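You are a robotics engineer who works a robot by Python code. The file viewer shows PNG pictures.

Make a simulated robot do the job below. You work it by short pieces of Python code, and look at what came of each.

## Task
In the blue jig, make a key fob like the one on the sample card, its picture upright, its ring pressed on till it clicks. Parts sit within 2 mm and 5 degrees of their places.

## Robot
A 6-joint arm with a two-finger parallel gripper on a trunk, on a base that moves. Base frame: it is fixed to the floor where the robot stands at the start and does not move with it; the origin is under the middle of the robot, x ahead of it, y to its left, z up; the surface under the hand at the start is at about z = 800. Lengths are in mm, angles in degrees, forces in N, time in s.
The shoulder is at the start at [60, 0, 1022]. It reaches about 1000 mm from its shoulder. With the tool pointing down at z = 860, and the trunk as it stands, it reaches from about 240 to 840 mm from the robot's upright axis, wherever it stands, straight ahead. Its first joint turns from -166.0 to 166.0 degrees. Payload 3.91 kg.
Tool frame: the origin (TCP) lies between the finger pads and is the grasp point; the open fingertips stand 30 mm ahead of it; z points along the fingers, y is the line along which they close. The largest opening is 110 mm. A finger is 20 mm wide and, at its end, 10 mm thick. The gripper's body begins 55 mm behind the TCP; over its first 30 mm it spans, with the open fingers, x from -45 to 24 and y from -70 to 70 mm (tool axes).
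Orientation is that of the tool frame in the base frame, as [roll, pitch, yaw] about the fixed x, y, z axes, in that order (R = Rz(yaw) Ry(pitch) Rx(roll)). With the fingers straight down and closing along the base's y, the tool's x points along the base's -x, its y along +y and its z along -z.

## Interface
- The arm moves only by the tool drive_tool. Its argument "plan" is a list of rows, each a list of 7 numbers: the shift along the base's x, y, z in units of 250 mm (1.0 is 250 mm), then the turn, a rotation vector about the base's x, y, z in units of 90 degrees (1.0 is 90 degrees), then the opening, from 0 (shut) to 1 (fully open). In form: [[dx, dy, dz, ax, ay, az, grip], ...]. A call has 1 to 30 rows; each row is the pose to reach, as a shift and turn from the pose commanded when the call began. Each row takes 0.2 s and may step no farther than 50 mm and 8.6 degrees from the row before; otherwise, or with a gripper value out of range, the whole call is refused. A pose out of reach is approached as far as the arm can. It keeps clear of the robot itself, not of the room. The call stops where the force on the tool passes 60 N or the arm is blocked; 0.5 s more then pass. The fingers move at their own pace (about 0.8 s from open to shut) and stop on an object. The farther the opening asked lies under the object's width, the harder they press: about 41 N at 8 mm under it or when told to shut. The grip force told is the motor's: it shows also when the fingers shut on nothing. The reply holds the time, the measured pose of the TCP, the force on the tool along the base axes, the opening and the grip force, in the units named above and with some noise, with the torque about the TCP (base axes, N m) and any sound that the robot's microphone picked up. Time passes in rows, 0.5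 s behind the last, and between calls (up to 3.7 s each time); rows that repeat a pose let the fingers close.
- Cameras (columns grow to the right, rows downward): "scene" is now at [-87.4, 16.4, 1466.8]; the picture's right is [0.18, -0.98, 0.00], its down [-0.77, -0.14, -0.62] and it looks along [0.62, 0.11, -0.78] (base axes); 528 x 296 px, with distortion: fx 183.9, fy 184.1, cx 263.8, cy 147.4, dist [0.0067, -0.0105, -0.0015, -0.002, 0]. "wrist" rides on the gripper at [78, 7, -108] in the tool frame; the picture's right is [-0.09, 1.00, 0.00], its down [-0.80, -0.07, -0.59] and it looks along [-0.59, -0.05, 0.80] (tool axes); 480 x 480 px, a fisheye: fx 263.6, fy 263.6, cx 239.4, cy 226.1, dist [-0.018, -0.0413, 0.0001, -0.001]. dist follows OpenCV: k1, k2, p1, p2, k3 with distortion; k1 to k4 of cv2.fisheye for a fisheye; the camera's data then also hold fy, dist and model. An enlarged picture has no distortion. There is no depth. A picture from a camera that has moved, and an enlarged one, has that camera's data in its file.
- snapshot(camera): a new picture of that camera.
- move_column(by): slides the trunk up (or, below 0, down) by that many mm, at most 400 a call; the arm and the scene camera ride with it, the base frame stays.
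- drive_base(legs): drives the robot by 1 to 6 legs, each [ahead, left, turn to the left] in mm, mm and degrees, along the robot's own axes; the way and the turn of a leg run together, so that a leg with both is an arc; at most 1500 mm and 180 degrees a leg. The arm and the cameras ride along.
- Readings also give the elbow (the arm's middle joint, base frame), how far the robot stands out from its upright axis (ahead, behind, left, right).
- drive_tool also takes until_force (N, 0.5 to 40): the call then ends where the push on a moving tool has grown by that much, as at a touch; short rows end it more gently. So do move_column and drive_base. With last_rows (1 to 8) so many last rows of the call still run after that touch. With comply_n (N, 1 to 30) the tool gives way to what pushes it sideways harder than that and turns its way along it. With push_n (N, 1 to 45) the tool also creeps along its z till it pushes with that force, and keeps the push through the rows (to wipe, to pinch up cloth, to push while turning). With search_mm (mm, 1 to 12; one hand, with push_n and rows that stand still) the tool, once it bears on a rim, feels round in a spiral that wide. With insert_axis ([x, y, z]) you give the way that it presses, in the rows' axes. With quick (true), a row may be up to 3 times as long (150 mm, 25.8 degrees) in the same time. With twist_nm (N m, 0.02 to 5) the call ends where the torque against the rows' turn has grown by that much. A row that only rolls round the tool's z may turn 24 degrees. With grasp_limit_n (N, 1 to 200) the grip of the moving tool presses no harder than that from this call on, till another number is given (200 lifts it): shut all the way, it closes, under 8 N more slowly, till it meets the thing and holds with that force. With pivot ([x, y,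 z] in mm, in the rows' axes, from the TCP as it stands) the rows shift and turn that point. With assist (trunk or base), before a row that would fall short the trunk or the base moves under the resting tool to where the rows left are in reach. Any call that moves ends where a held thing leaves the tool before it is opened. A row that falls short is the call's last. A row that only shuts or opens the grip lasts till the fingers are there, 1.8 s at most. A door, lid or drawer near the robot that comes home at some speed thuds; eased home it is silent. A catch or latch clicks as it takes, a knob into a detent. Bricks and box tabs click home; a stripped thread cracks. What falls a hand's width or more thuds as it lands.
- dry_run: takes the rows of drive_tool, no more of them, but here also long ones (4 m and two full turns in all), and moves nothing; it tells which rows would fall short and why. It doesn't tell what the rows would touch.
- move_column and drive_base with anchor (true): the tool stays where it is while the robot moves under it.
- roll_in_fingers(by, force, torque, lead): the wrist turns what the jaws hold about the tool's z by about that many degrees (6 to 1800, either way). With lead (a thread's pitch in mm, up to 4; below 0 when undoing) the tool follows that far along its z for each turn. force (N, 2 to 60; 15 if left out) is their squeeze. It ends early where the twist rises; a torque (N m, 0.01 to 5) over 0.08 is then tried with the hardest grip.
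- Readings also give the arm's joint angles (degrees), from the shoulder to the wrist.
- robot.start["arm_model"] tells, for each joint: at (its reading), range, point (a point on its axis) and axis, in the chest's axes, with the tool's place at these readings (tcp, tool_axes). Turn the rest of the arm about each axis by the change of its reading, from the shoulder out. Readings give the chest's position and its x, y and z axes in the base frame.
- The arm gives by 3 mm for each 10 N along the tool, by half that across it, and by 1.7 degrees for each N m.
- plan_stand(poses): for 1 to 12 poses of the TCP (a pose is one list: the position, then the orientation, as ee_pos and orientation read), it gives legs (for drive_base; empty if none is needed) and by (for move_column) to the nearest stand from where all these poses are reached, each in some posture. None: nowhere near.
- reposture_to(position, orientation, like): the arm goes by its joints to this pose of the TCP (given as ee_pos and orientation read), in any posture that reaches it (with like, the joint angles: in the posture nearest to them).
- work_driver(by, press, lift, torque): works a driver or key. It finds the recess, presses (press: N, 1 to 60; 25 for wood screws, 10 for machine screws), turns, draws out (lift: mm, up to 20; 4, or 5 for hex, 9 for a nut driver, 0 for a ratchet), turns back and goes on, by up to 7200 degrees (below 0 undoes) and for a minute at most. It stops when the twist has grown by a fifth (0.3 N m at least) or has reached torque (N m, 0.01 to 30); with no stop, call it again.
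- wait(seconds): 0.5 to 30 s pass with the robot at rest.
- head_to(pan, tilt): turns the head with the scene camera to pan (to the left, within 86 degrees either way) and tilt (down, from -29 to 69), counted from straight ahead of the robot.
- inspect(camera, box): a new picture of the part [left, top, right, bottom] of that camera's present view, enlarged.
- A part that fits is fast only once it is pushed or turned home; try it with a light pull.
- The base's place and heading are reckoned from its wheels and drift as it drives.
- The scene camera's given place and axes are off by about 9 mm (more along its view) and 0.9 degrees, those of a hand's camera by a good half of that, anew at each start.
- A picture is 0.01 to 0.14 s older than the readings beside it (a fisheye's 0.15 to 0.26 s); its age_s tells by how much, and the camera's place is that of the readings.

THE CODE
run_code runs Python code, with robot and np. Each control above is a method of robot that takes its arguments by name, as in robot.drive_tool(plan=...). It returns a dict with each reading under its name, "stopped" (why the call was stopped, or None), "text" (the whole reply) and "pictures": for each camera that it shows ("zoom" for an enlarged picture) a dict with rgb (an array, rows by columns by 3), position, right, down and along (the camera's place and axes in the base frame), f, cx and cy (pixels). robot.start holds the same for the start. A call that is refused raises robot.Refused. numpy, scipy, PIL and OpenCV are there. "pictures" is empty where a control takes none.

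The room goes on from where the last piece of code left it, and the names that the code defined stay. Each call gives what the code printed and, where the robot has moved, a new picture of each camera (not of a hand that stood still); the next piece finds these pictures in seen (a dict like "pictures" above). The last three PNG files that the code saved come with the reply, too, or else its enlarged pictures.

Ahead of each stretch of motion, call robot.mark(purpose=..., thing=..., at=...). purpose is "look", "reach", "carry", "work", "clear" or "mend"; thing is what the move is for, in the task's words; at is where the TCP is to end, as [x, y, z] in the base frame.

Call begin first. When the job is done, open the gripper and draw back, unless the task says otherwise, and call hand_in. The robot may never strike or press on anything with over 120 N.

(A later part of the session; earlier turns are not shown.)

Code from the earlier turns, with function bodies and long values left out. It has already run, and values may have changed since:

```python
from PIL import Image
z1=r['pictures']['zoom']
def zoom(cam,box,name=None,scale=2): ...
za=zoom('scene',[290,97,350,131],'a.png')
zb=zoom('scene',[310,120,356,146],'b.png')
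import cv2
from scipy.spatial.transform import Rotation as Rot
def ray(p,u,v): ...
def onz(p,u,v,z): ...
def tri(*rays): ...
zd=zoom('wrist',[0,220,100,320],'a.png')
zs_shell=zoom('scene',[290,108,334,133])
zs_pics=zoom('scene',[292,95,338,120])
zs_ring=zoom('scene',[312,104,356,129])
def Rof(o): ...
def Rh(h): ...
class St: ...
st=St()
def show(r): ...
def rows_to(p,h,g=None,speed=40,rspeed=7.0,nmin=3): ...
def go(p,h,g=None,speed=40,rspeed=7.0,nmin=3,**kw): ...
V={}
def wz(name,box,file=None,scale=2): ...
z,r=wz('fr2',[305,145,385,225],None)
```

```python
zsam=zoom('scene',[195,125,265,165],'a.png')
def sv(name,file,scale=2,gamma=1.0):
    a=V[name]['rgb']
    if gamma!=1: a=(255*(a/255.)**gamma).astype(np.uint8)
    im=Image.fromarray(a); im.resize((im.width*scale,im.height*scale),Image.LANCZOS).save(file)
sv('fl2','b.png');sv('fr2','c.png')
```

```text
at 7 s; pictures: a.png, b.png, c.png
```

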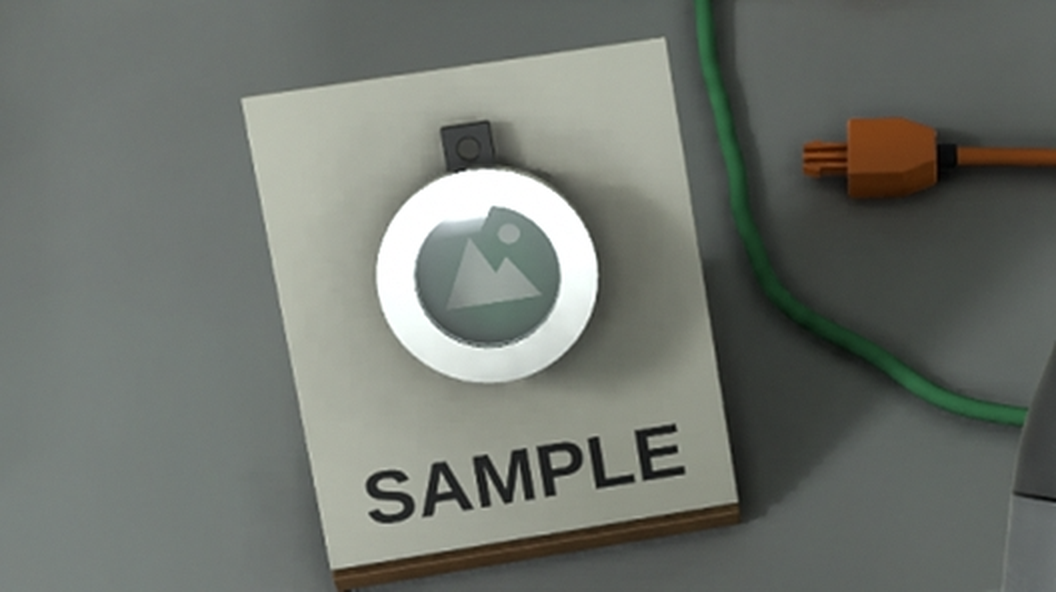

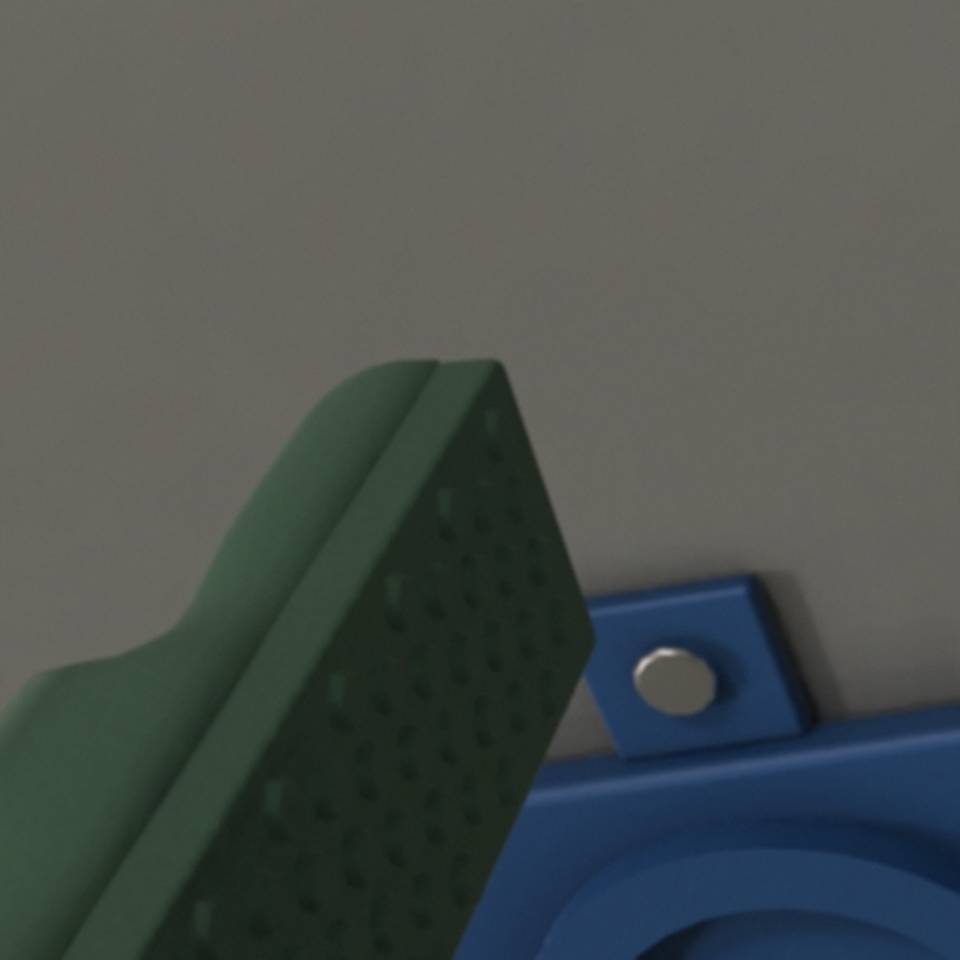

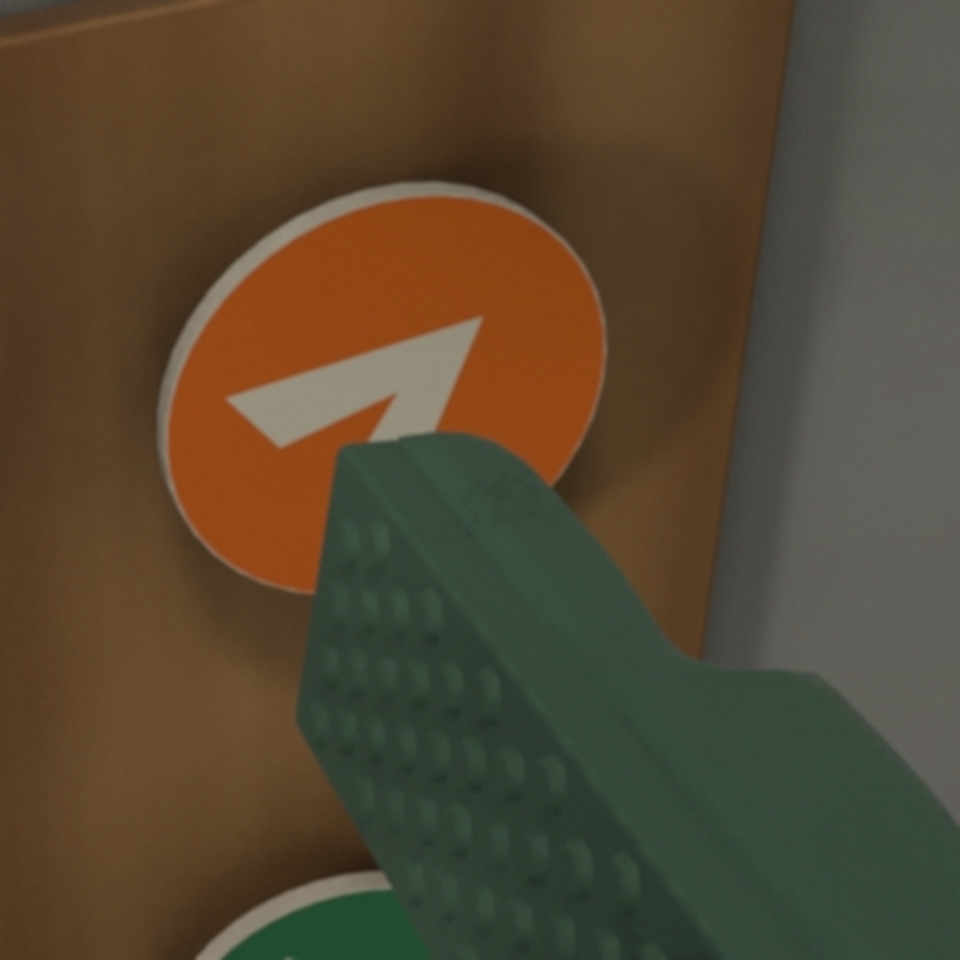

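```python
from scipy.optimize import least_squares
from scipy.ndimage import map_coordinates, gaussian_filter
V['s_tray']=dict(za);V['s_jig']=dict(zb);V['s_shell']=dict(zs_shell);V['s_pics']=dict(zs_pics);V['s_ring']=dict(zs_ring)
for k in ('s_tray','s_jig','s_shell','s_pics','s_ring'): V[k]['scene']=True
for k,z in (('far0',zd),('card0',z1)):
    V[k]=dict(z);V[k]['ee']=np.array(robot.start['ee_pos']);V[k]['ori']=robot.start['orientation']
CAL={'w':np.zeros(6),'s':np.zeros(6)}
def campose(v,cal=None):
    cal=CAL if cal is None else cal
    c=cal['s'] if v.get('scene') else cal['w']
    if 'R0' not in v: v['R0']=Rot.from_matrix(np.array([v['right'],v['down'],v['along']]).T).as_matrix()
    R=v['R0']
    return np.array(v['position'])+R@c[:3], R@Rot.from_rotvec(c[3:],degrees=True).as_matrix()
def proj(v,X,cal=None):
    o,R=campose(v,cal);q=(np.atleast_2d(X)-o)@R
    return np.stack([v['cx']+v['f']*q[:,0]/q[:,2],v['cy']+v['f']*q[:,1]/q[:,2]],1)
def back(v,uv,z,cal=None):
    o,R=campose(v,cal);uv=np.atleast_2d(uv)
    d=np.c_[(uv[:,0]-v['cx'])/v['f'],(uv[:,1]-v['cy'])/v['f'],np.ones(len(uv))]@R.T
    return o+d*((z-o[2])/d[:,2])[:,None]
def h2(uv,s=2): return (np.array(uv,float)+.5)/s-.5
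def t2b(v,P): return v['ee']+Rof(v['ori']).apply(P)
def b2t(v,P): return Rof(v['ori']).inv().apply(np.array(P)-v['ee'])
FING=[('fl2',[10,-55,30],(502,359)),('fl2',[-10,-55,30],(597,643)),('fr2',[10,55,30],(340,446)),('fr2',[-10,55,30],(295,717))]
for n,P,uv in FING:
    v=V[n];X=t2b(v,P);print(proj(v,X)*2+.5,uv,b2t(v,back(v,h2(uv),X[2])))
def ell_pts(e,t):
    (cx,cy),(a,b),an=e;an=np.radians(an);c,s=np.cos(an),np.sin(an)
    x=a/2*np.cos(t);y=b/2*np.sin(t)
    P=np.stack([cx+c*x-s*y,cy+s*x+c*y],1)
    nx=np.cos(t)/a;ny=np.sin(t)/b
    N=np.stack([c*nx-s*ny,s*nx+c*ny],1);return P,N/np.linalg.norm(N,axis=1)[:,None]
def edge_search(v,P,N,w=4,sig=1.0,minmag=0.5):
    im=np.sqrt(v['rgb'].astype(float)+2)*16
    im=gaussian_filter(im,(sig,sig,0))
    s=np.arange(-w-1,w+1.01,0.25);T=np.c_[-N[:,1],N[:,0]]
    prof=0
    for k in (-2,-1,0,1,2):
        Q=P[:,None,:]+N[:,None,:]*s[None,:,None]+k*T[:,None,:]
        prof=prof+np.stack([map_coordinates(im[...,c],[Q[...,1],Q[...,0]],order=1,mode='nearest') for c in range(3)],-1)/5
    g=np.linalg.norm(prof[:,8:]-prof[:,:-8],axis=2)/2;ss=s[4:-4]
    i=g.argmax(1);m=g.max(1)
    H,W=im.shape[:2]
    ok=(i>0)&(i<len(ss)-1)&(m>minmag)&(P[:,0]>w)&(P[:,0]<W-w-1)&(P[:,1]>w)&(P[:,1]<H-w-1)
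    return (P+N*ss[i][:,None])[ok],m[ok]
def circ_fit(xy):
    A=np.c_[2*xy,np.ones(len(xy))];s=np.linalg.lstsq(A,(xy**2).sum(1),rcond=None)[0]
    p=[s[0],s[1],np.sqrt(s[2]+s[0]**2+s[1]**2)]
    f=lambda p:np.linalg.norm(xy-p[:2],axis=1)-p[2]
    p=least_squares(f,p,loss='cauchy',f_scale=0.1).x
    return p,f(p)
def circ3(c,r,z,t): return np.c_[c[0]+r*np.cos(t),c[1]+r*np.sin(t),np.full(len(t),z)]
def find_circle(name,z,pts=None,init=None,arcs=None,w=4,tol=0.3,minmag=0.5):
    v=V[name]
    p=circ_fit(back(v,h2(pts),z)[:,:2])[0] if pts is not None else np.array(init,float)
    t=np.radians(np.arange(0,360,3.) if arcs is None else np.concatenate([np.arange(a,b,3.) for a,b in arcs]))
    for ww in (w,2.5,2):
        P=proj(v,circ3(p,p[2],z,t));T=proj(v,circ3(p,p[2],z,t+.01))-P;T/=np.linalg.norm(T,axis=1)[:,None]
        E,m=edge_search(v,P,np.c_[T[:,1],-T[:,0]],ww,minmag=minmag)
        p,res=circ_fit(back(v,E,z)[:,:2])
    ok=abs(res)<tol
    print(name,'z',z,'circle',p,'n',ok.sum(),'/',len(t),'rms %.3f'%res[ok].std())
    return p,E[ok]
def draw(name,sets,file,scale=2,gamma=0.7):
    a=(255*(V[name]['rgb']/255.)**gamma).astype(np.uint8)
    a=cv2.resize(a,None,fx=scale,fy=scale,interpolation=cv2.INTER_CUBIC)
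    cols=[(255,0,0),(0,255,0),(255,255,0),(0,255,255),(255,0,255),(255,255,255)]
    for k,E in enumerate(sets):
        for u,w in E: cv2.circle(a,(int(round((u+.5)*scale-.5)),int(round((w+.5)*scale-.5))),1,cols[k%6],-1)
    Image.fromarray(a).save(file)
OBS=[]  # (view, circle name, edge points)
def addc(view,cn,z,**kw):
    global OBS
    p,E=find_circle(view,z,**kw);OBS=[o for o in OBS if o[:2]!=(view,cn)];OBS.append((view,cn,E));return E
E1=addc('shell2','shell_o',825,pts=[(167,630),(480,360),(762,620),(460,893),(250,440)])
E2=addc('shell2','shell_i',825,pts=[(207,630),(480,400),(721,620),(460,861)])
draw('shell2',[E1,E2],'a.png')
E1=addc('jig2','jig_i',815,pts=[(214,550),(390,417),(460,724),(637,610),(280,675)],arcs=[(45,360)])
E2=addc('jig2','jig_o',815,pts=[(139,540),(390,356),(480,772),(714,600),(600,425)],arcs=[(40,365)])
draw('jig2',[E1,E2],'b.png')
E1=addc('s_jig','jig_i',815,pts=[(387,310),(540,424),(647,350),(520,242),(415,260)],arcs=[(45,360)],tol=.5)
E2=addc('s_jig','jig_o',815,pts=[(339,300),(540,460),(692,360),(520,208),(390,224)],arcs=[(40,365)],tol=.5)
E1=addc('s_tray','shell_o',825,pts=[(196,375),(280,323),(379,392),(295,447)],tol=.6)
E2=addc('s_tray','shell_i',825,pts=[(209,377),(280,331),(366,392),(295,437)],tol=.6,w=2)
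draw('s_tray',[E1,E2],'c.png')
```

```text
[[511.03 306.22]] (502, 359) [[  6.67 -56.57  29.99]]
[[606.97 592.12]] (597, 643) [[-13.73 -56.7   29.99]]
[[267.62 406.68]] (340, 446) [[ 6.96 59.8  29.98]]
[[229.05 686.58]] (295, 717) [[-12.76  59.67  29.98]]
shell2 z 825 circle [648.35 -96.95  27.47] n 120 / 120 rms 0.057
shell2 z 825 circle [648.35 -96.97  23.78] n 120 / 120 rms 0.044
jig2 z 815 circle [ 568.04 -230.57   27.94] n 103 / 105 rms 0.094
jig2 z 815 circle [ 568.01 -230.56   37.73] n 103 / 109 rms 0.106
s_jig z 815 circle [ 562.31 -204.64   26.76] n 105 / 105 rms 0.086
s_jig z 815 circle [ 562.23 -204.64   36.11] n 107 / 109 rms 0.143
s_tray z 825 circle [638.94 -74.98  26.39] n 114 / 120 rms 0.152
s_tray z 825 circle [638.97 -75.03  22.78] n 120 / 120 rms 0.111
at 7 s; pictures: a.png, b.png, c.png
```

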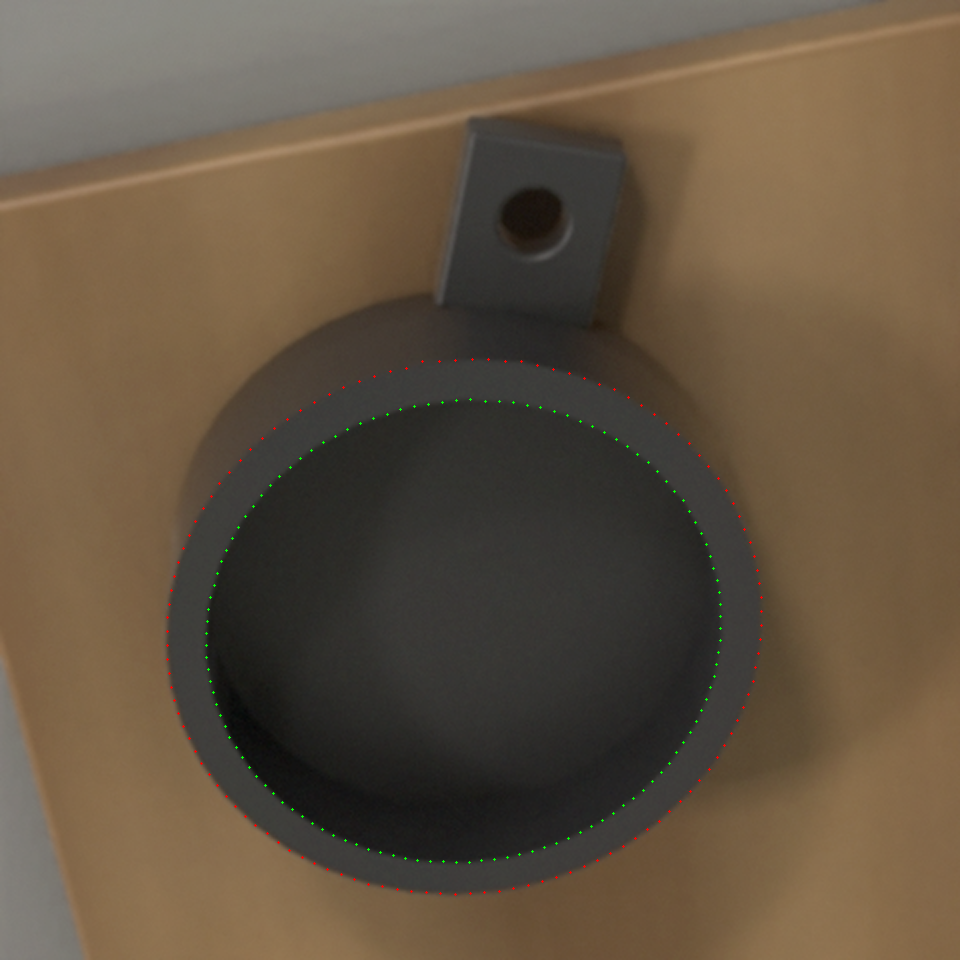

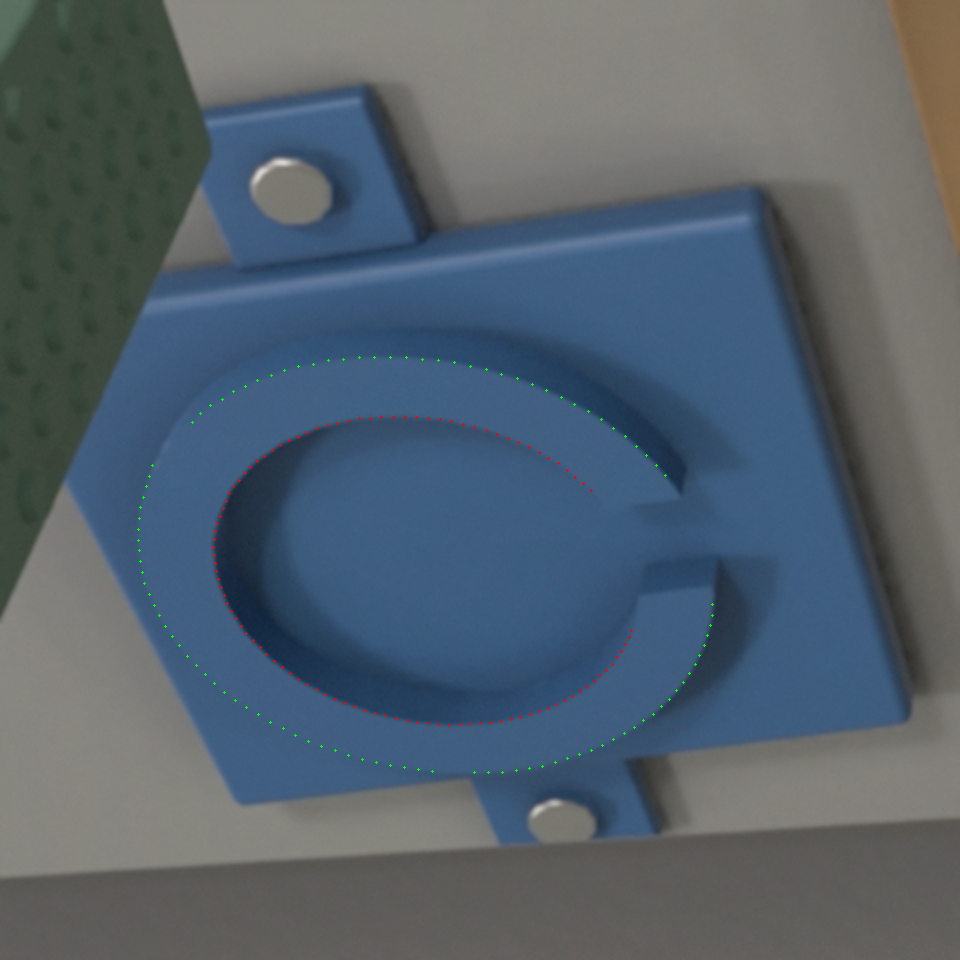

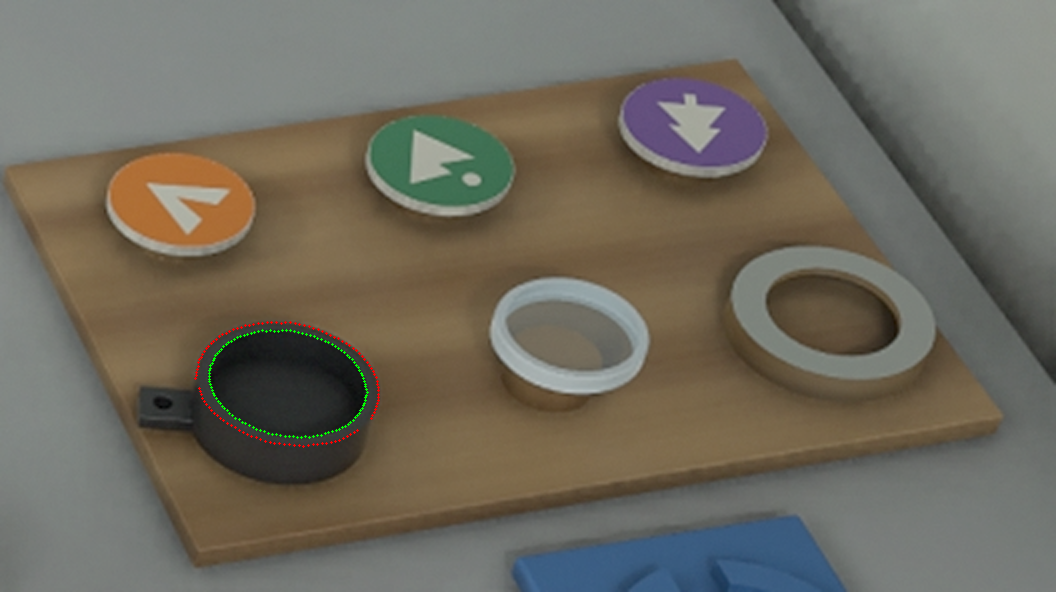

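```python
V['s_sam']=dict(zsam);V['s_sam']['scene']=True
sv('tray2','a.png');sv('pic2','b.png');sv('sample1b','c.png')
```

```text
at 7 s; pictures: a.png, b.png, c.png
```

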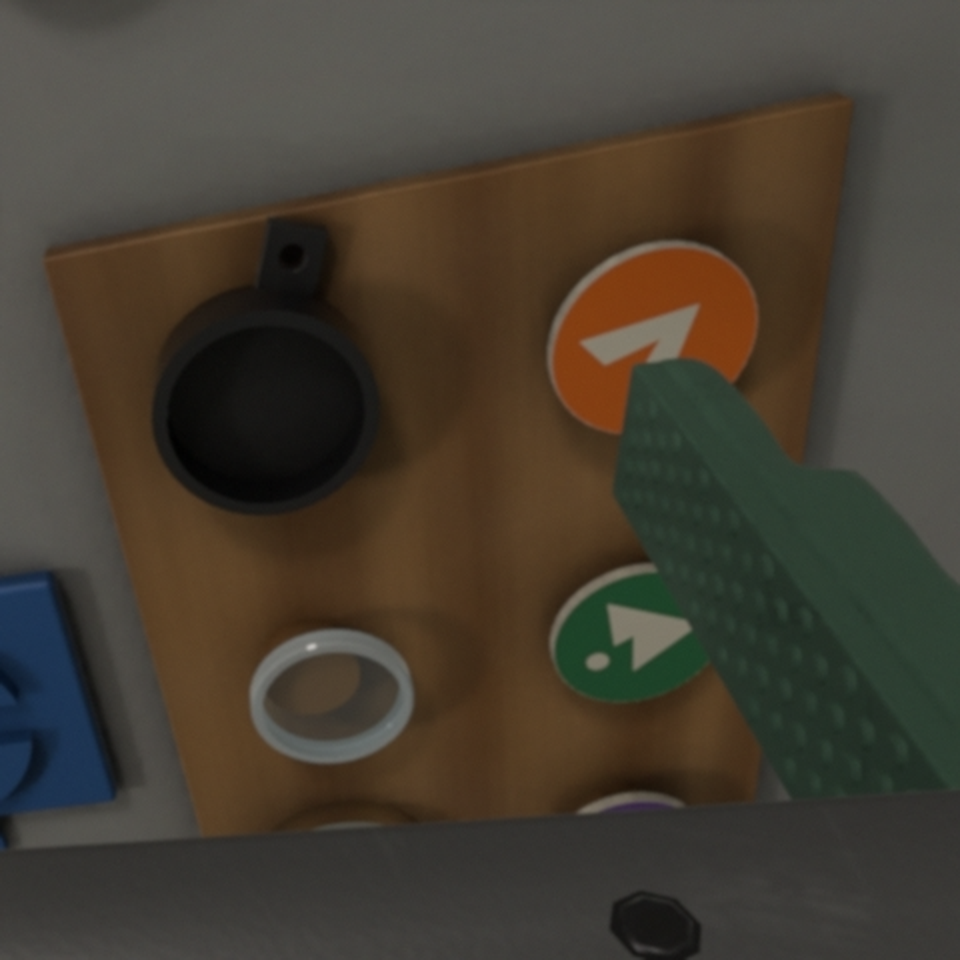

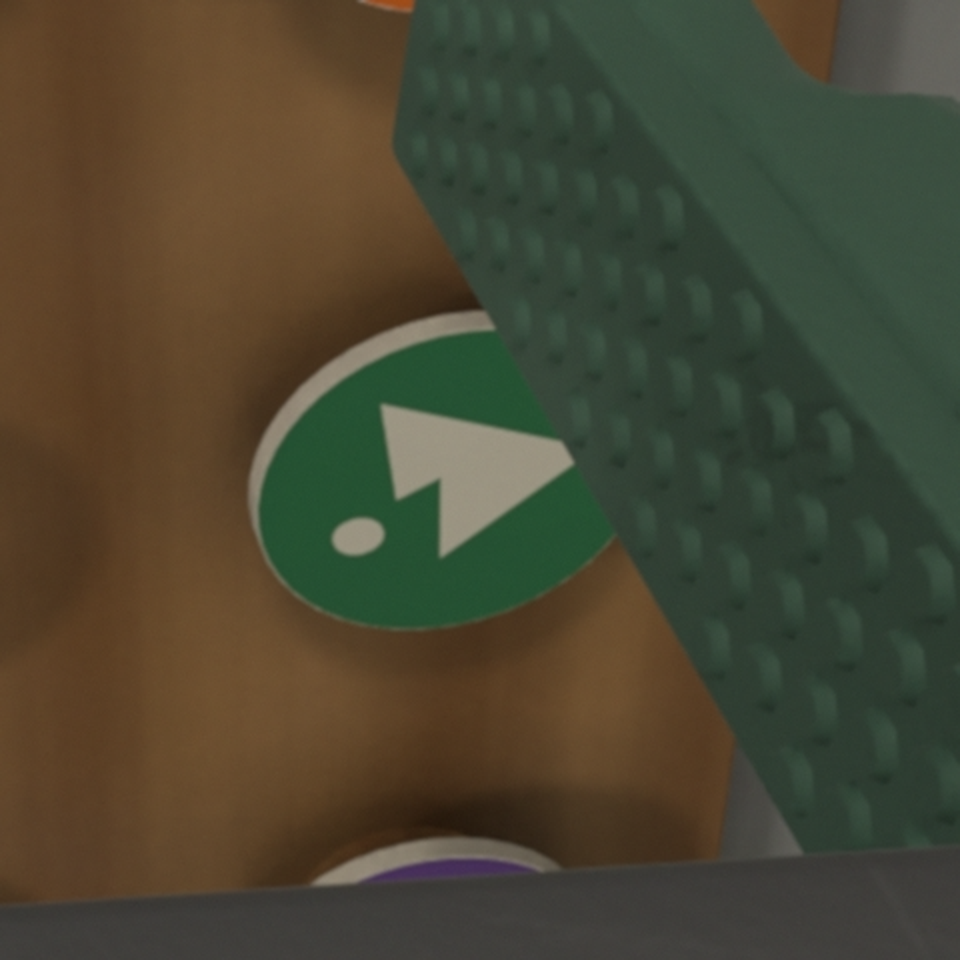

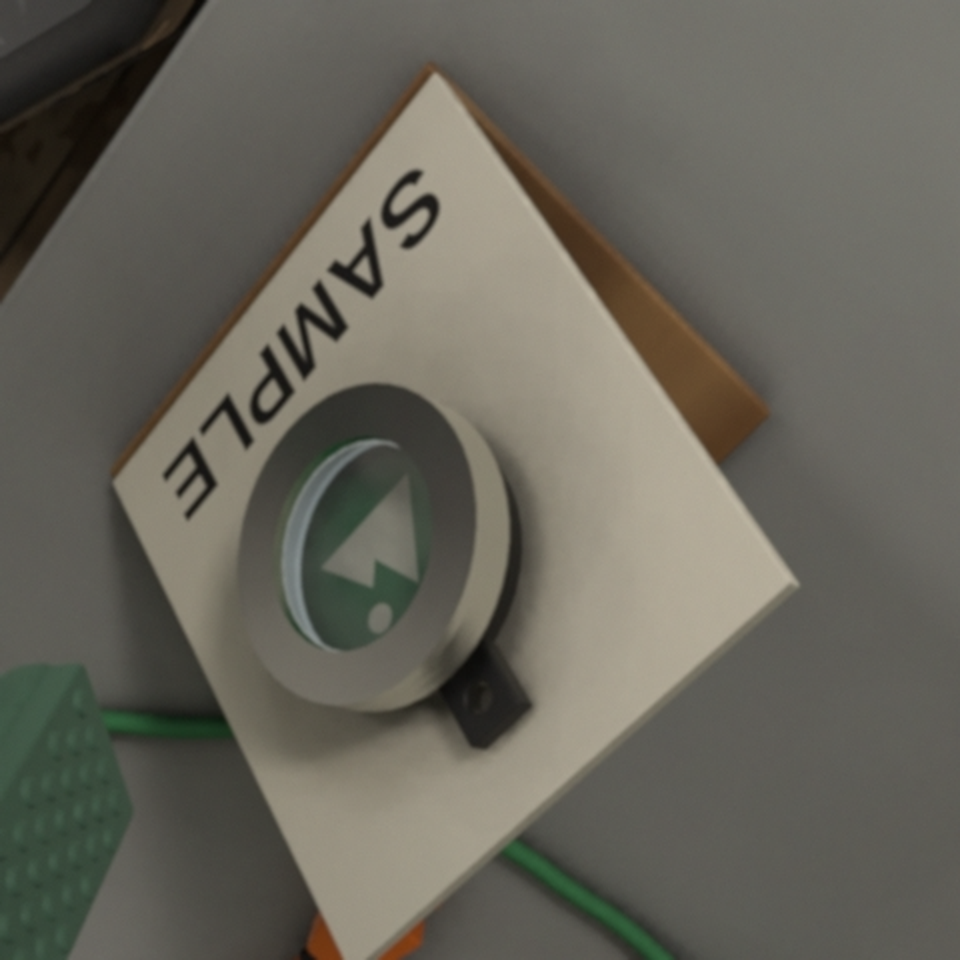

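```python
PTS=[]
def addp(pn,**views):
    for k,uv in views.items(): PTS.append((k,pn,h2(uv)))
addp('cardBL',sample1b=(434,72),card0=(647,201),s_sam=(331,569))
addp('cardBR',sample1b=(111,483),card0=(218,435),s_sam=(737,502))
addp('cardTL',sample1b=(791,581),card0=(801,819),s_sam=(241,99))
addp('Etop',sample1b=(187,521),card0=(283,512),s_sam=(677,423))
addp('screwL',jig2=(292,194),far0=(535,383),s_jig=(260,392))
addp('screwR',jig2=(563,824),s_jig=(747,314),far0=(410,441))
addp('trayNL',tray2=(45,259),s_tray=(195,552))
addp('trayFL',tray2=(853,102),s_tray=(5,168))
addp('sun',pic2=(358,536),s_tray=(471.5,179))
addp('peak',pic2=(440,559),s_tray=(475,157))
addp('baseR',pic2=(380,403),s_tray=(411,184))
addp('tentTop',fr2=(484,316),s_tray=(146,183))
addp('tentL',fr2=(225,398),s_tray=(186,235))
addp('hole',shell2=(534,224),s_tray=(163,403))
CIRC={'shell_o':('shell',26.5),'shell_i':('shell',23),'jig_i':('jig',27),'jig_o':('jig',36)}
CEN={'shell':[645,-88,830],'jig':[565,-215,820]}
def gkey(v): return (bool(v.get('scene')),)+tuple(np.round(np.array(v['position'])/1.0).astype(int))
def BA(fs=0.3,verbose=True,extra=None,ps=0.2,rs=0.07):
    used=sorted({o[0] for o in OBS}|{p[0] for p in PTS})
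    groups=sorted({gkey(V[k]) for k in used})
    pn=sorted({p[1] for p in PTS});cn=sorted({o[1] for o in OBS});ce=sorted({CIRC[c][0] for c in cn})
    x0=[*CAL['w'],*CAL['s']];ix={}
    for g in groups: ix[g]=len(x0);x0+=[0]*6
    for n in pn:
        ix['p'+n]=len(x0);x0+=list(tri(*[ray(V[k],*uv) for k,m,uv in PTS if m==n])[0])
    for n in ce: ix['c'+n]=len(x0);x0+=list(CEN[n])
    for n in cn: ix['r'+n]=len(x0);x0+=[CIRC[n][1]]
    def cal(x,v):
        i=ix[gkey(v)];return {'w':x[:6]+x[i:i+6],'s':x[6:12]+x[i:i+6]}
    def f(x,parts=False):
        R={}
        R['prior']=np.r_[x[:6]/[3,3,5,.4,.4,.4],x[6:12]/[6,6,9,.7,.7,.7]]
        R['pose']=np.concatenate([x[ix[g]:ix[g]+6]/([ps]*3+[rs]*3) for g in groups])
        o=[]
        for n,P,uv in FING:
            v=V[n];o+=list((proj(v,t2b(v,P),{'w':x[:6]})[0]-h2(uv))/v['f']*150/fs)
        R['fing']=np.array(o)
        R['pts']=np.concatenate([(proj(V[k],x[ix['p'+n]:ix['p'+n]+3],cal(x,V[k]))[0]-uv)/0.8 for k,n,uv in PTS])
        for k,n,E in OBS:
            c=x[ix['c'+CIRC[n][0]]:][:3];B=back(V[k],E,c[2],cal(x,V[k]))
            sc=V[k]['f']/np.linalg.norm(c-V[k]['position'])
            R[k+':'+n]=(np.linalg.norm(B[:,:2]-c[:2],axis=1)-x[ix['r'+n]])*sc/0.6*np.sqrt(8/len(E))
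        if extra: R['extra']=np.array(extra(lambda n,k=3:x[ix[n]:ix[n]+k]))
        return R if parts else np.concatenate(list(R.values()))
    s=least_squares(f,np.array(x0,float),loss='soft_l1',f_scale=2,x_scale='jac');x=s.x
    sd=np.sqrt(np.diag(np.linalg.pinv(s.jac.T@s.jac)))
    CAL['w']=x[:6];CAL['s']=x[6:12]
    print('w',x[:6],sd[:6]);print('s',x[6:12],sd[6:12])
    out={}
    for n in pn:
        i=ix['p'+n];out[n]=x[i:i+3]
        if verbose: print(n,x[i:i+3],sd[i:i+3])
    for n in ce: i=ix['c'+n];CEN[n]=x[i:i+3];print(n,x[i:i+3],sd[i:i+3])
    for n in cn: i=ix['r'+n];CIRC[n]=(CIRC[n][0],x[i]);print(n,'r %.2f'%x[i],end='; ')
    print();print({k:round(float(np.sqrt((v**2).sum())),1) for k,v in f(x,True).items()})
    if verbose:
        for g in groups: print(g[0],np.array(g[1:]),x[ix[g]:ix[g]+6])
    return out
PP=BA()
```

```text
w [-2.76 -3.03  6.68  0.17  0.32  0.13] [0.36 0.44 0.42 0.15 0.11 0.12]
s [ 3.56  1.42 -9.4   0.11  0.8   0.47] [3.2  2.64 2.7  0.16 0.21 0.13]
Etop [369.14 186.24 826.83] [0.79 0.84 1.52]
baseR [ 750.35 -133.52  818.68] [1.11 1.1  1.61]
cardBL [314.76 278.37 807.33] [0.75 0.61 1.67]
cardBR [358.28 166.81 806.87] [0.8  0.9  1.57]
cardTL [398.82 310.79 913.33] [0.96 0.45 1.5 ]
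hole [645.05 -61.   809.85] [0.53 0.63 1.45]
peak [ 766.86 -153.89  819.39] [1.2  1.21 1.6 ]
screwL [ 547.25 -174.04  803.9 ] [0.63 0.84 1.24]
screwR [ 588.48 -280.33  803.65] [0.79 1.22 1.35]
sun [ 755.7  -152.59  819.17] [1.12 1.17 1.57]
tentL [712.81 -64.03 819.34] [0.91 0.78 1.66]
tentTop [736.03 -50.15 819.14] [1.15 0.78 1.83]
trayFL [755.96  -6.19 803.48] [1.57 0.72 2.18]
trayNL [589.51 -74.03 804.04] [0.56 0.69 1.38]
jig [ 567.68 -227.11  811.23] [0.67 0.98 1.22]
shell [646.36 -95.71 822.24] [0.49 0.67 1.21]
jig_i r 27.37; jig_o r 36.97; shell_i r 23.31; shell_o r 26.93; 
{'prior': 2.8, 'pose': 4.1, 'fing': 3.4, 'pts': 3.1, 'shell2:shell_o': 1.1, 'shell2:shell_i': 0.9, 'jig2:jig_i': 1.0, 'jig2:jig_o': 1.5, 's_jig:jig_i': 0.9, 's_jig:jig_o': 1.2, 's_tray:shell_o': 1.1, 's_tray:shell_i': 1.0}
False [ 211  394 1165] [-0.13 -0.   -0.04  0.01 -0.09 -0.05]
False [ 290  324 1139] [ 0.19 -0.03  0.03  0.01  0.25  0.03]
False [ 605   25 1069] [-0.03  0.03  0.01 -0.01 -0.03  0.01]
True [ -87   16 1467] [-0.01  0.01 -0.   -0.01 -0.02 -0.01]
True [ -85   15 1467] [ 0.02 -0.01 -0.    0.01  0.02  0.01]
at 7 s; pictures: none, as the robot has not moved
```

```python
def sync(r):
    st.r=r;st.p=np.array(r['ee_pos'],float);st.R=Rof(r['orientation'])
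def go(p,h,g=None,speed=40,rspeed=7.0,nmin=3,**kw):
    rows=rows_to(p,h,g,speed,rspeed,nmin)
    r=robot.drive_tool(plan=rows,**kw);st.g=rows[-1][6];sync(r);show(r);return r
def line_fit(name,a,b,z,w=4):
    v=V[name];a=h2(a);b=h2(b)
    for ww in (w,2):
        P=a+(b-a)*np.linspace(0,1,40)[:,None];d=(b-a)/np.linalg.norm(b-a)
        E,m=edge_search(v,P,np.tile([d[1],-d[0]],(40,1)),ww)
        vx,vy,x0,y0=cv2.fitLine(E.astype(np.float32),cv2.DIST_HUBER,0.5,.01,.001).ravel()
        d2=np.array([vx,vy]);p0=np.array([x0,y0]);a=p0+d2*((a-p0)@d2);b=p0+d2*((b-p0)@d2)
    A,B=back(v,[a,b],z);print(name,'line',A,B,'heading %.2f'%np.degrees(np.arctan2(*(B-A)[1::-1])),'n',len(E));return A,B
line_fit('shell2',(438,285),(467,140),809);line_fit('shell2',(596,305),(622,170),809)
line_fit('jig2',(775,240),(908,690),803);line_fit('jig2',(650,755),(895,722),804);line_fit('jig2',(440,236),(745,187),798)
sync(st.r)
robot.mark(purpose='reach',thing='black shell of the key fob',at=[646.4,-95.7,844])
r=go([646.4,-95.7,868],92,g=74/110)
```

```text
shell2 line [639.02 -68.19 809.  ] [638.46 -55.14 809.  ] heading 92.48 n 40
shell2 line [652.53 -67.22 809.  ] [651.88 -55.05 809.  ] heading 93.08 n 33
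jig2 line [ 605.6  -169.87  803.  ] [ 634.2  -243.36  803.  ] heading -68.74 n 39
jig2 line [ 599.66 -262.78  804.  ] [ 632.78 -249.86  804.  ] heading 21.31 n 40
jig2 line [ 564.24 -180.81  798.  ] [ 600.47 -166.25  798.  ] heading 21.89 n 33
{'stopped': None, 'time_s': 7.9, 'ee_pos': [642.5, -95.9, 867.7], 'orientation': [179.6, 0.0, 91.8], 'ft_force': [0.7, 0.3, -0.4], 'wrist_torque': [-0.03, -0.01, 0.02], 'width': 73.9, 'gripper_force': 0.2, 'joint angles': [3.1, 53.4, 0.0, 71.0, 0.1, 55.2, 84.9], 'chest position': [2.3, -1.0, 1021.6]}
at 8 s; pictures: scene, wrist
```

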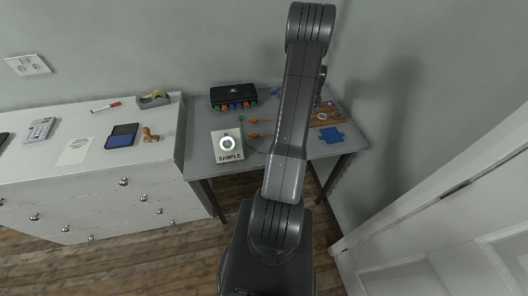

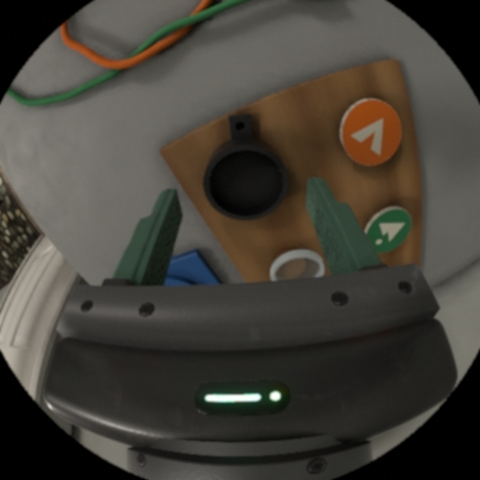

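```python
# tool pose from a picture's camera data (nominal mount)
v=V['shell2'];campose(v)
def mount_est(v):
    Rt=Rof(v['ori']).as_matrix();campose(v);return Rt.T@(v['position']-v['ee']),Rot.from_matrix(Rt.T@v['R0']).as_rotvec(degrees=True)
z,r=wz('shell3',[185,105,305,225],'a.png')
z,r=wz('or3',[325,88,415,178],'b.png')
z,r=wz('gr3',[345,188,425,268],'c.png')
z,r=wz('fl3',[135,140,225,230]);z,r=wz('fr3',[280,150,360,230]);z,r=wz('tfl3',[355,30,435,110]);z,r=wz('lens3',[255,220,335,300])
for k in ('card0','sample1','shell2','shell3','gr3'): print(k,V[k]['position'],mount_est(V[k]))
print(seen['wrist']['position'], st.r['pictures'].keys())
print(robot.snapshot(camera='wrist')['text'])
```

```text
card0 [ 211.3  394.  1165.1] (array([  76.8 ,    6.61, -108.31]), array([-27.68, -30.09,  91.5 ]))
sample1 [ 289.7  324.5 1139.3] (array([  78.63,    7.89, -108.51]), array([-27.72, -30.3 ,  91.52]))
shell2 [ 605.4   25.  1069.2] (array([  76.93,    6.67, -108.34]), array([-27.48, -30.12,  91.49]))
shell3 [646.7 -19.6 976. ] (array([  76.13,    7.35, -108.25]), array([-27.64, -30.14,  91.42]))
gr3 [646.7 -19.6 976. ] (array([  76.13,    7.35, -108.25]), array([-27.64, -30.14,  91.42]))
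[646.7 -19.6 976. ] dict_keys([])
taken
at 8 s; pictures: a.png, b.png, c.png
```

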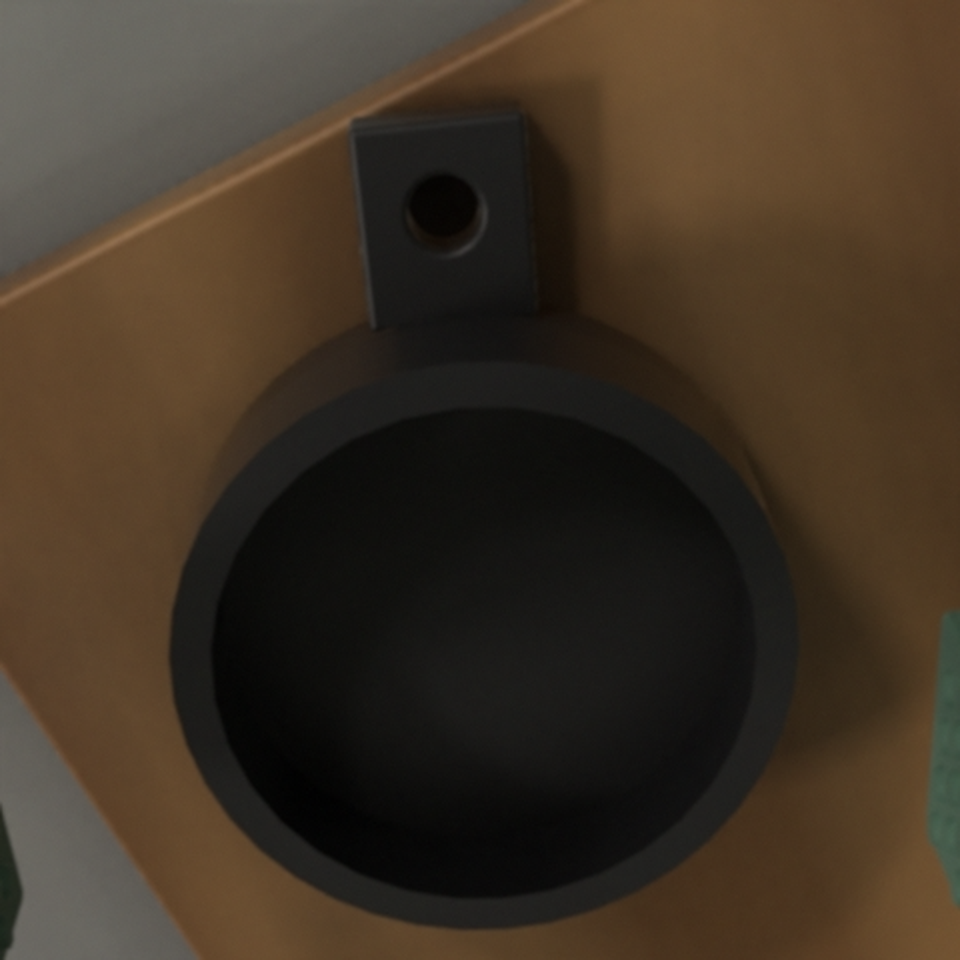

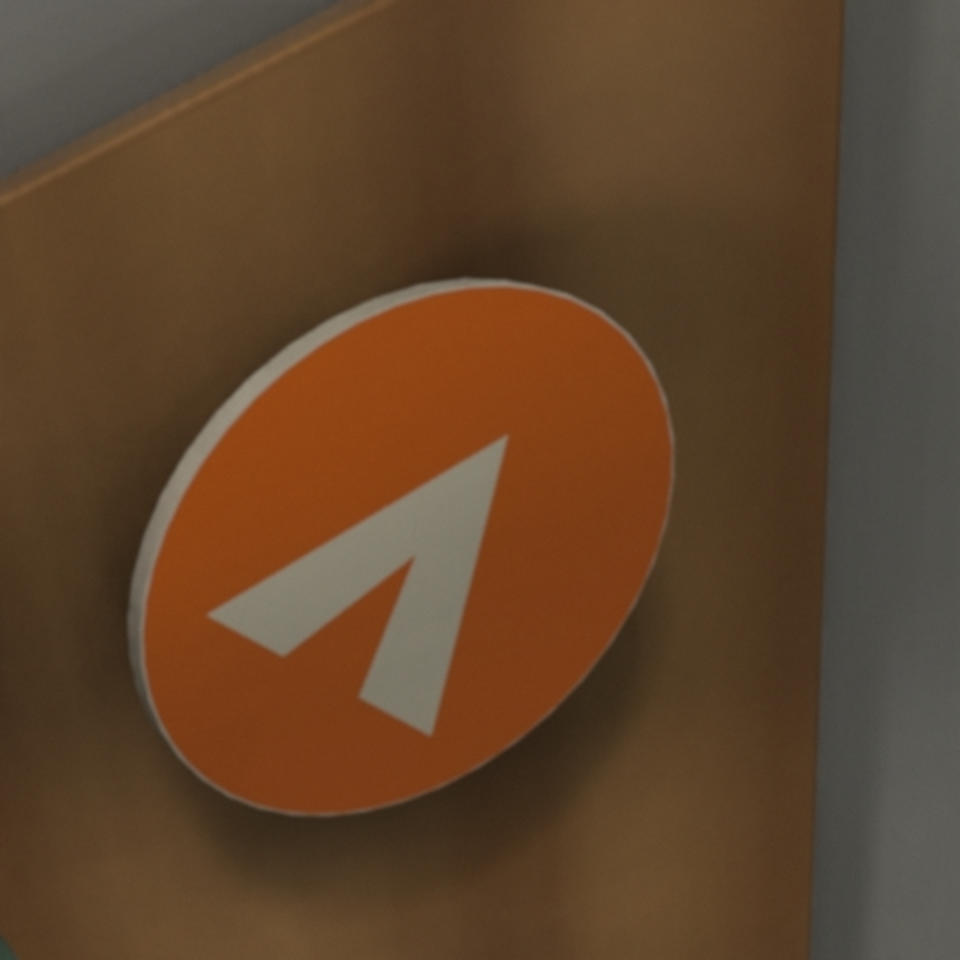

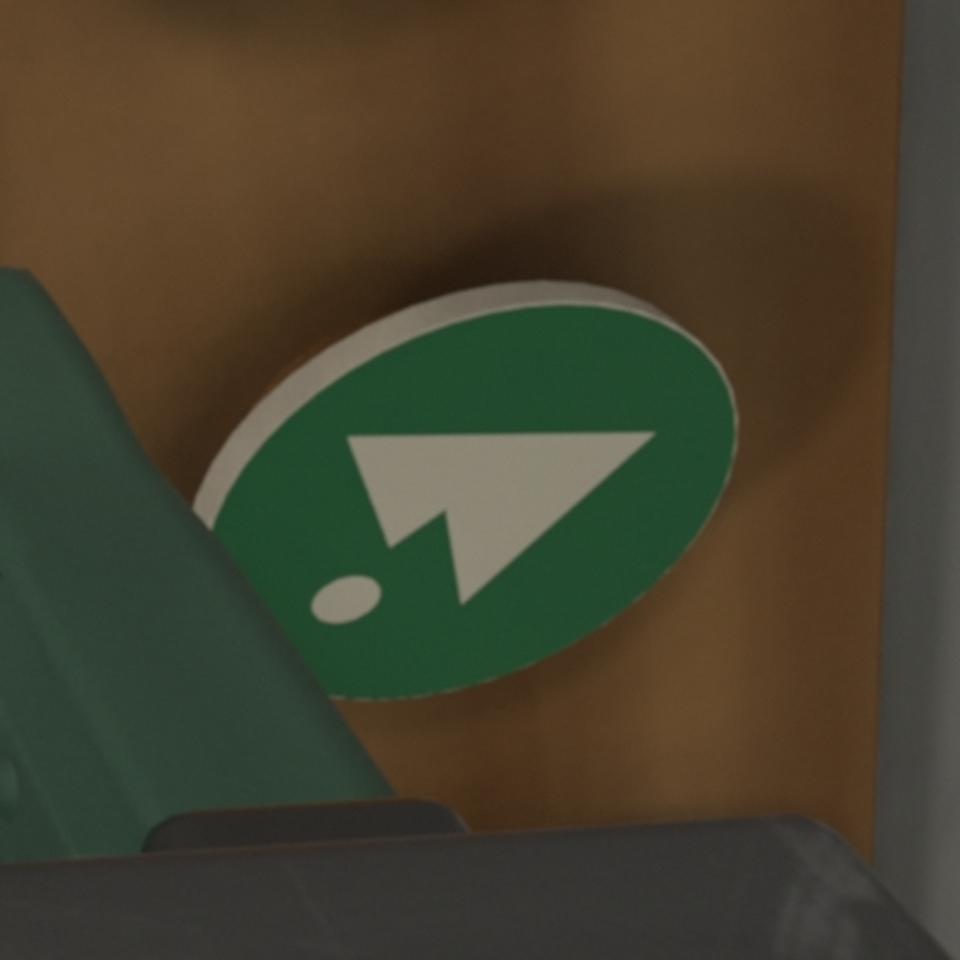

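```python
M=[mount_est(V[k]) for k in ('card0','sample1','shell2','shell3')]
MP=np.array([77.5,7.1,-108.35]);MR=Rot.from_rotvec(np.mean([m[1] for m in M],0),degrees=True)
print(MR.as_matrix().T)
def settool(v):
    if v.get('scene'): return
    campose(v)
    if 'ee_read' not in v: v['ee_read']=v['ee'];v['ori_read']=v['ori']
    Rt=Rot.from_matrix(v['R0'])*MR.inv();v['ori']=Rt.as_euler('xyz',degrees=True);v['ee']=v['position']-Rt.apply(MP)
for v in V.values(): settool(v)
_wz=wz
def wz(name,box,file=None,scale=2):
    z,r=_wz(name,box,file,scale);settool(z);return z
for k in ('card0','sample1','shell2','shell3'): print(V[k]['ee'],V[k]['ori'],V[k]['ee_read'],V[k]['ori_read'])
addp('hole',shell3=(446,215));addp('tentTop',or3=(509,434));addp('tentL',or3=(206,615))
addp('sun',gr3=(346,599.5));addp('peak',gr3=(461,606));addp('baseR',gr3=(346,436))
E1=addc('shell3','shell_o',822.2,pts=[(169,650),(480,362),(799,640),(480,929)])
E2=addc('shell3','shell_i',822.2,pts=[(213,650),(480,408),(756,640),(480,898)])
PP=BA(ps=0.5,rs=0.12)
sv('fl3','a.png');sv('fr3','b.png');sv('lens3','c.png')
```

```text
[[-0.09  1.   -0.  ]
 [-0.8  -0.07 -0.59]
 [-0.59 -0.05  0.8 ]]
[ 288.77  386.87 1056.73] [-179.98   -0.02 -179.99] [ 288.1  387.2 1056.8] [-179.9, 0.0, 180.0]
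[ 360.01  291.43 1030.86] [179.91  -0.06 159.93] [ 360.6  290.5 1030.5] [179.9, -0.2, 160.0]
[619.85 -50.88 960.44] [-179.83   -0.32  106.29] [620.3 -50.4 960.6] [-179.9, -0.2, 106.3]
[642.88 -97.26 867.6 ] [179.6   -0.    91.86] [642.5 -95.9 867.7] [179.6, 0.0, 91.8]
shell3 z 822.2 circle [646.   -97.35  26.99] n 120 / 120 rms 0.049
shell3 z 822.2 circle [645.99 -97.35  23.37] n 120 / 120 rms 0.045
w [-3.09 -2.74  7.01  0.21  0.22  0.17] [0.38 0.42 0.42 0.14 0.12 0.13]
s [ 2.68  1.85 -9.8   0.11  0.89  0.53] [3.22 2.81 3.33 0.19 0.21 0.16]
Etop [368.62 185.7  827.34] [0.95 1.14 1.97]
baseR [ 749.27 -134.91  818.74] [0.97 1.06 1.31]
cardBL [314.44 277.76 807.97] [0.87 0.79 2.16]
cardBR [357.73 166.29 807.42] [0.93 1.23 2.04]
cardTL [398.36 310.09 913.85] [1.26 0.61 1.91]
hole [644.25 -62.21 809.73] [0.5  0.63 1.18]
peak [ 765.69 -155.33  819.4 ] [1.05 1.15 1.29]
screwL [ 546.13 -175.08  803.95] [0.69 0.9  1.08]
screwR [ 587.12 -281.44  803.8 ] [0.85 1.28 1.16]
sun [ 754.61 -154.    819.17] [0.98 1.12 1.28]
tentL [711.91 -65.4  819.26] [0.81 0.75 1.42]
tentTop [735.15 -51.55 819.03] [0.97 0.74 1.46]
trayFL [755.2   -7.67 803.37] [1.41 0.75 1.9 ]
trayNL [588.65 -75.16 803.93] [0.6  0.73 1.23]
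jig [ 566.44 -228.2   811.33] [0.73 1.04 1.04]
shell [645.48 -96.96 822.14] [0.5  0.68 0.99]
jig_i r 27.38; jig_o r 36.99; shell_i r 23.33; shell_o r 26.94; 
{'prior': 2.9, 'pose': 2.9, 'fing': 3.2, 'pts': 2.9, 'shell2:shell_o': 1.2, 'shell2:shell_i': 0.9, 'jig2:jig_i': 1.0, 'jig2:jig_o': 1.4, 's_jig:jig_i': 0.9, 's_jig:jig_o': 1.2, 's_tray:shell_o': 1.1, 's_tray:shell_i': 1.0, 'shell3:shell_o': 1.2, 'shell3:shell_i': 1.2}
False [ 211  394 1165] [-0.31  0.01 -0.12  0.02 -0.07 -0.05]
False [ 290  324 1139] [ 0.46 -0.13  0.12  0.01  0.21  0.01]
False [ 605   25 1069] [-0.19  0.35  0.25 -0.09 -0.08  0.05]
False [647 -20 976] [ 0.05 -0.27 -0.26  0.09  0.01 -0.01]
True [ -87   16 1467] [-0.02  0.05 -0.02 -0.02 -0.   -0.01]
True [ -85   15 1467] [ 0.04 -0.03 -0.    0.02  0.03  0.02]
at 8 s; pictures: a.png, b.png, c.png
```

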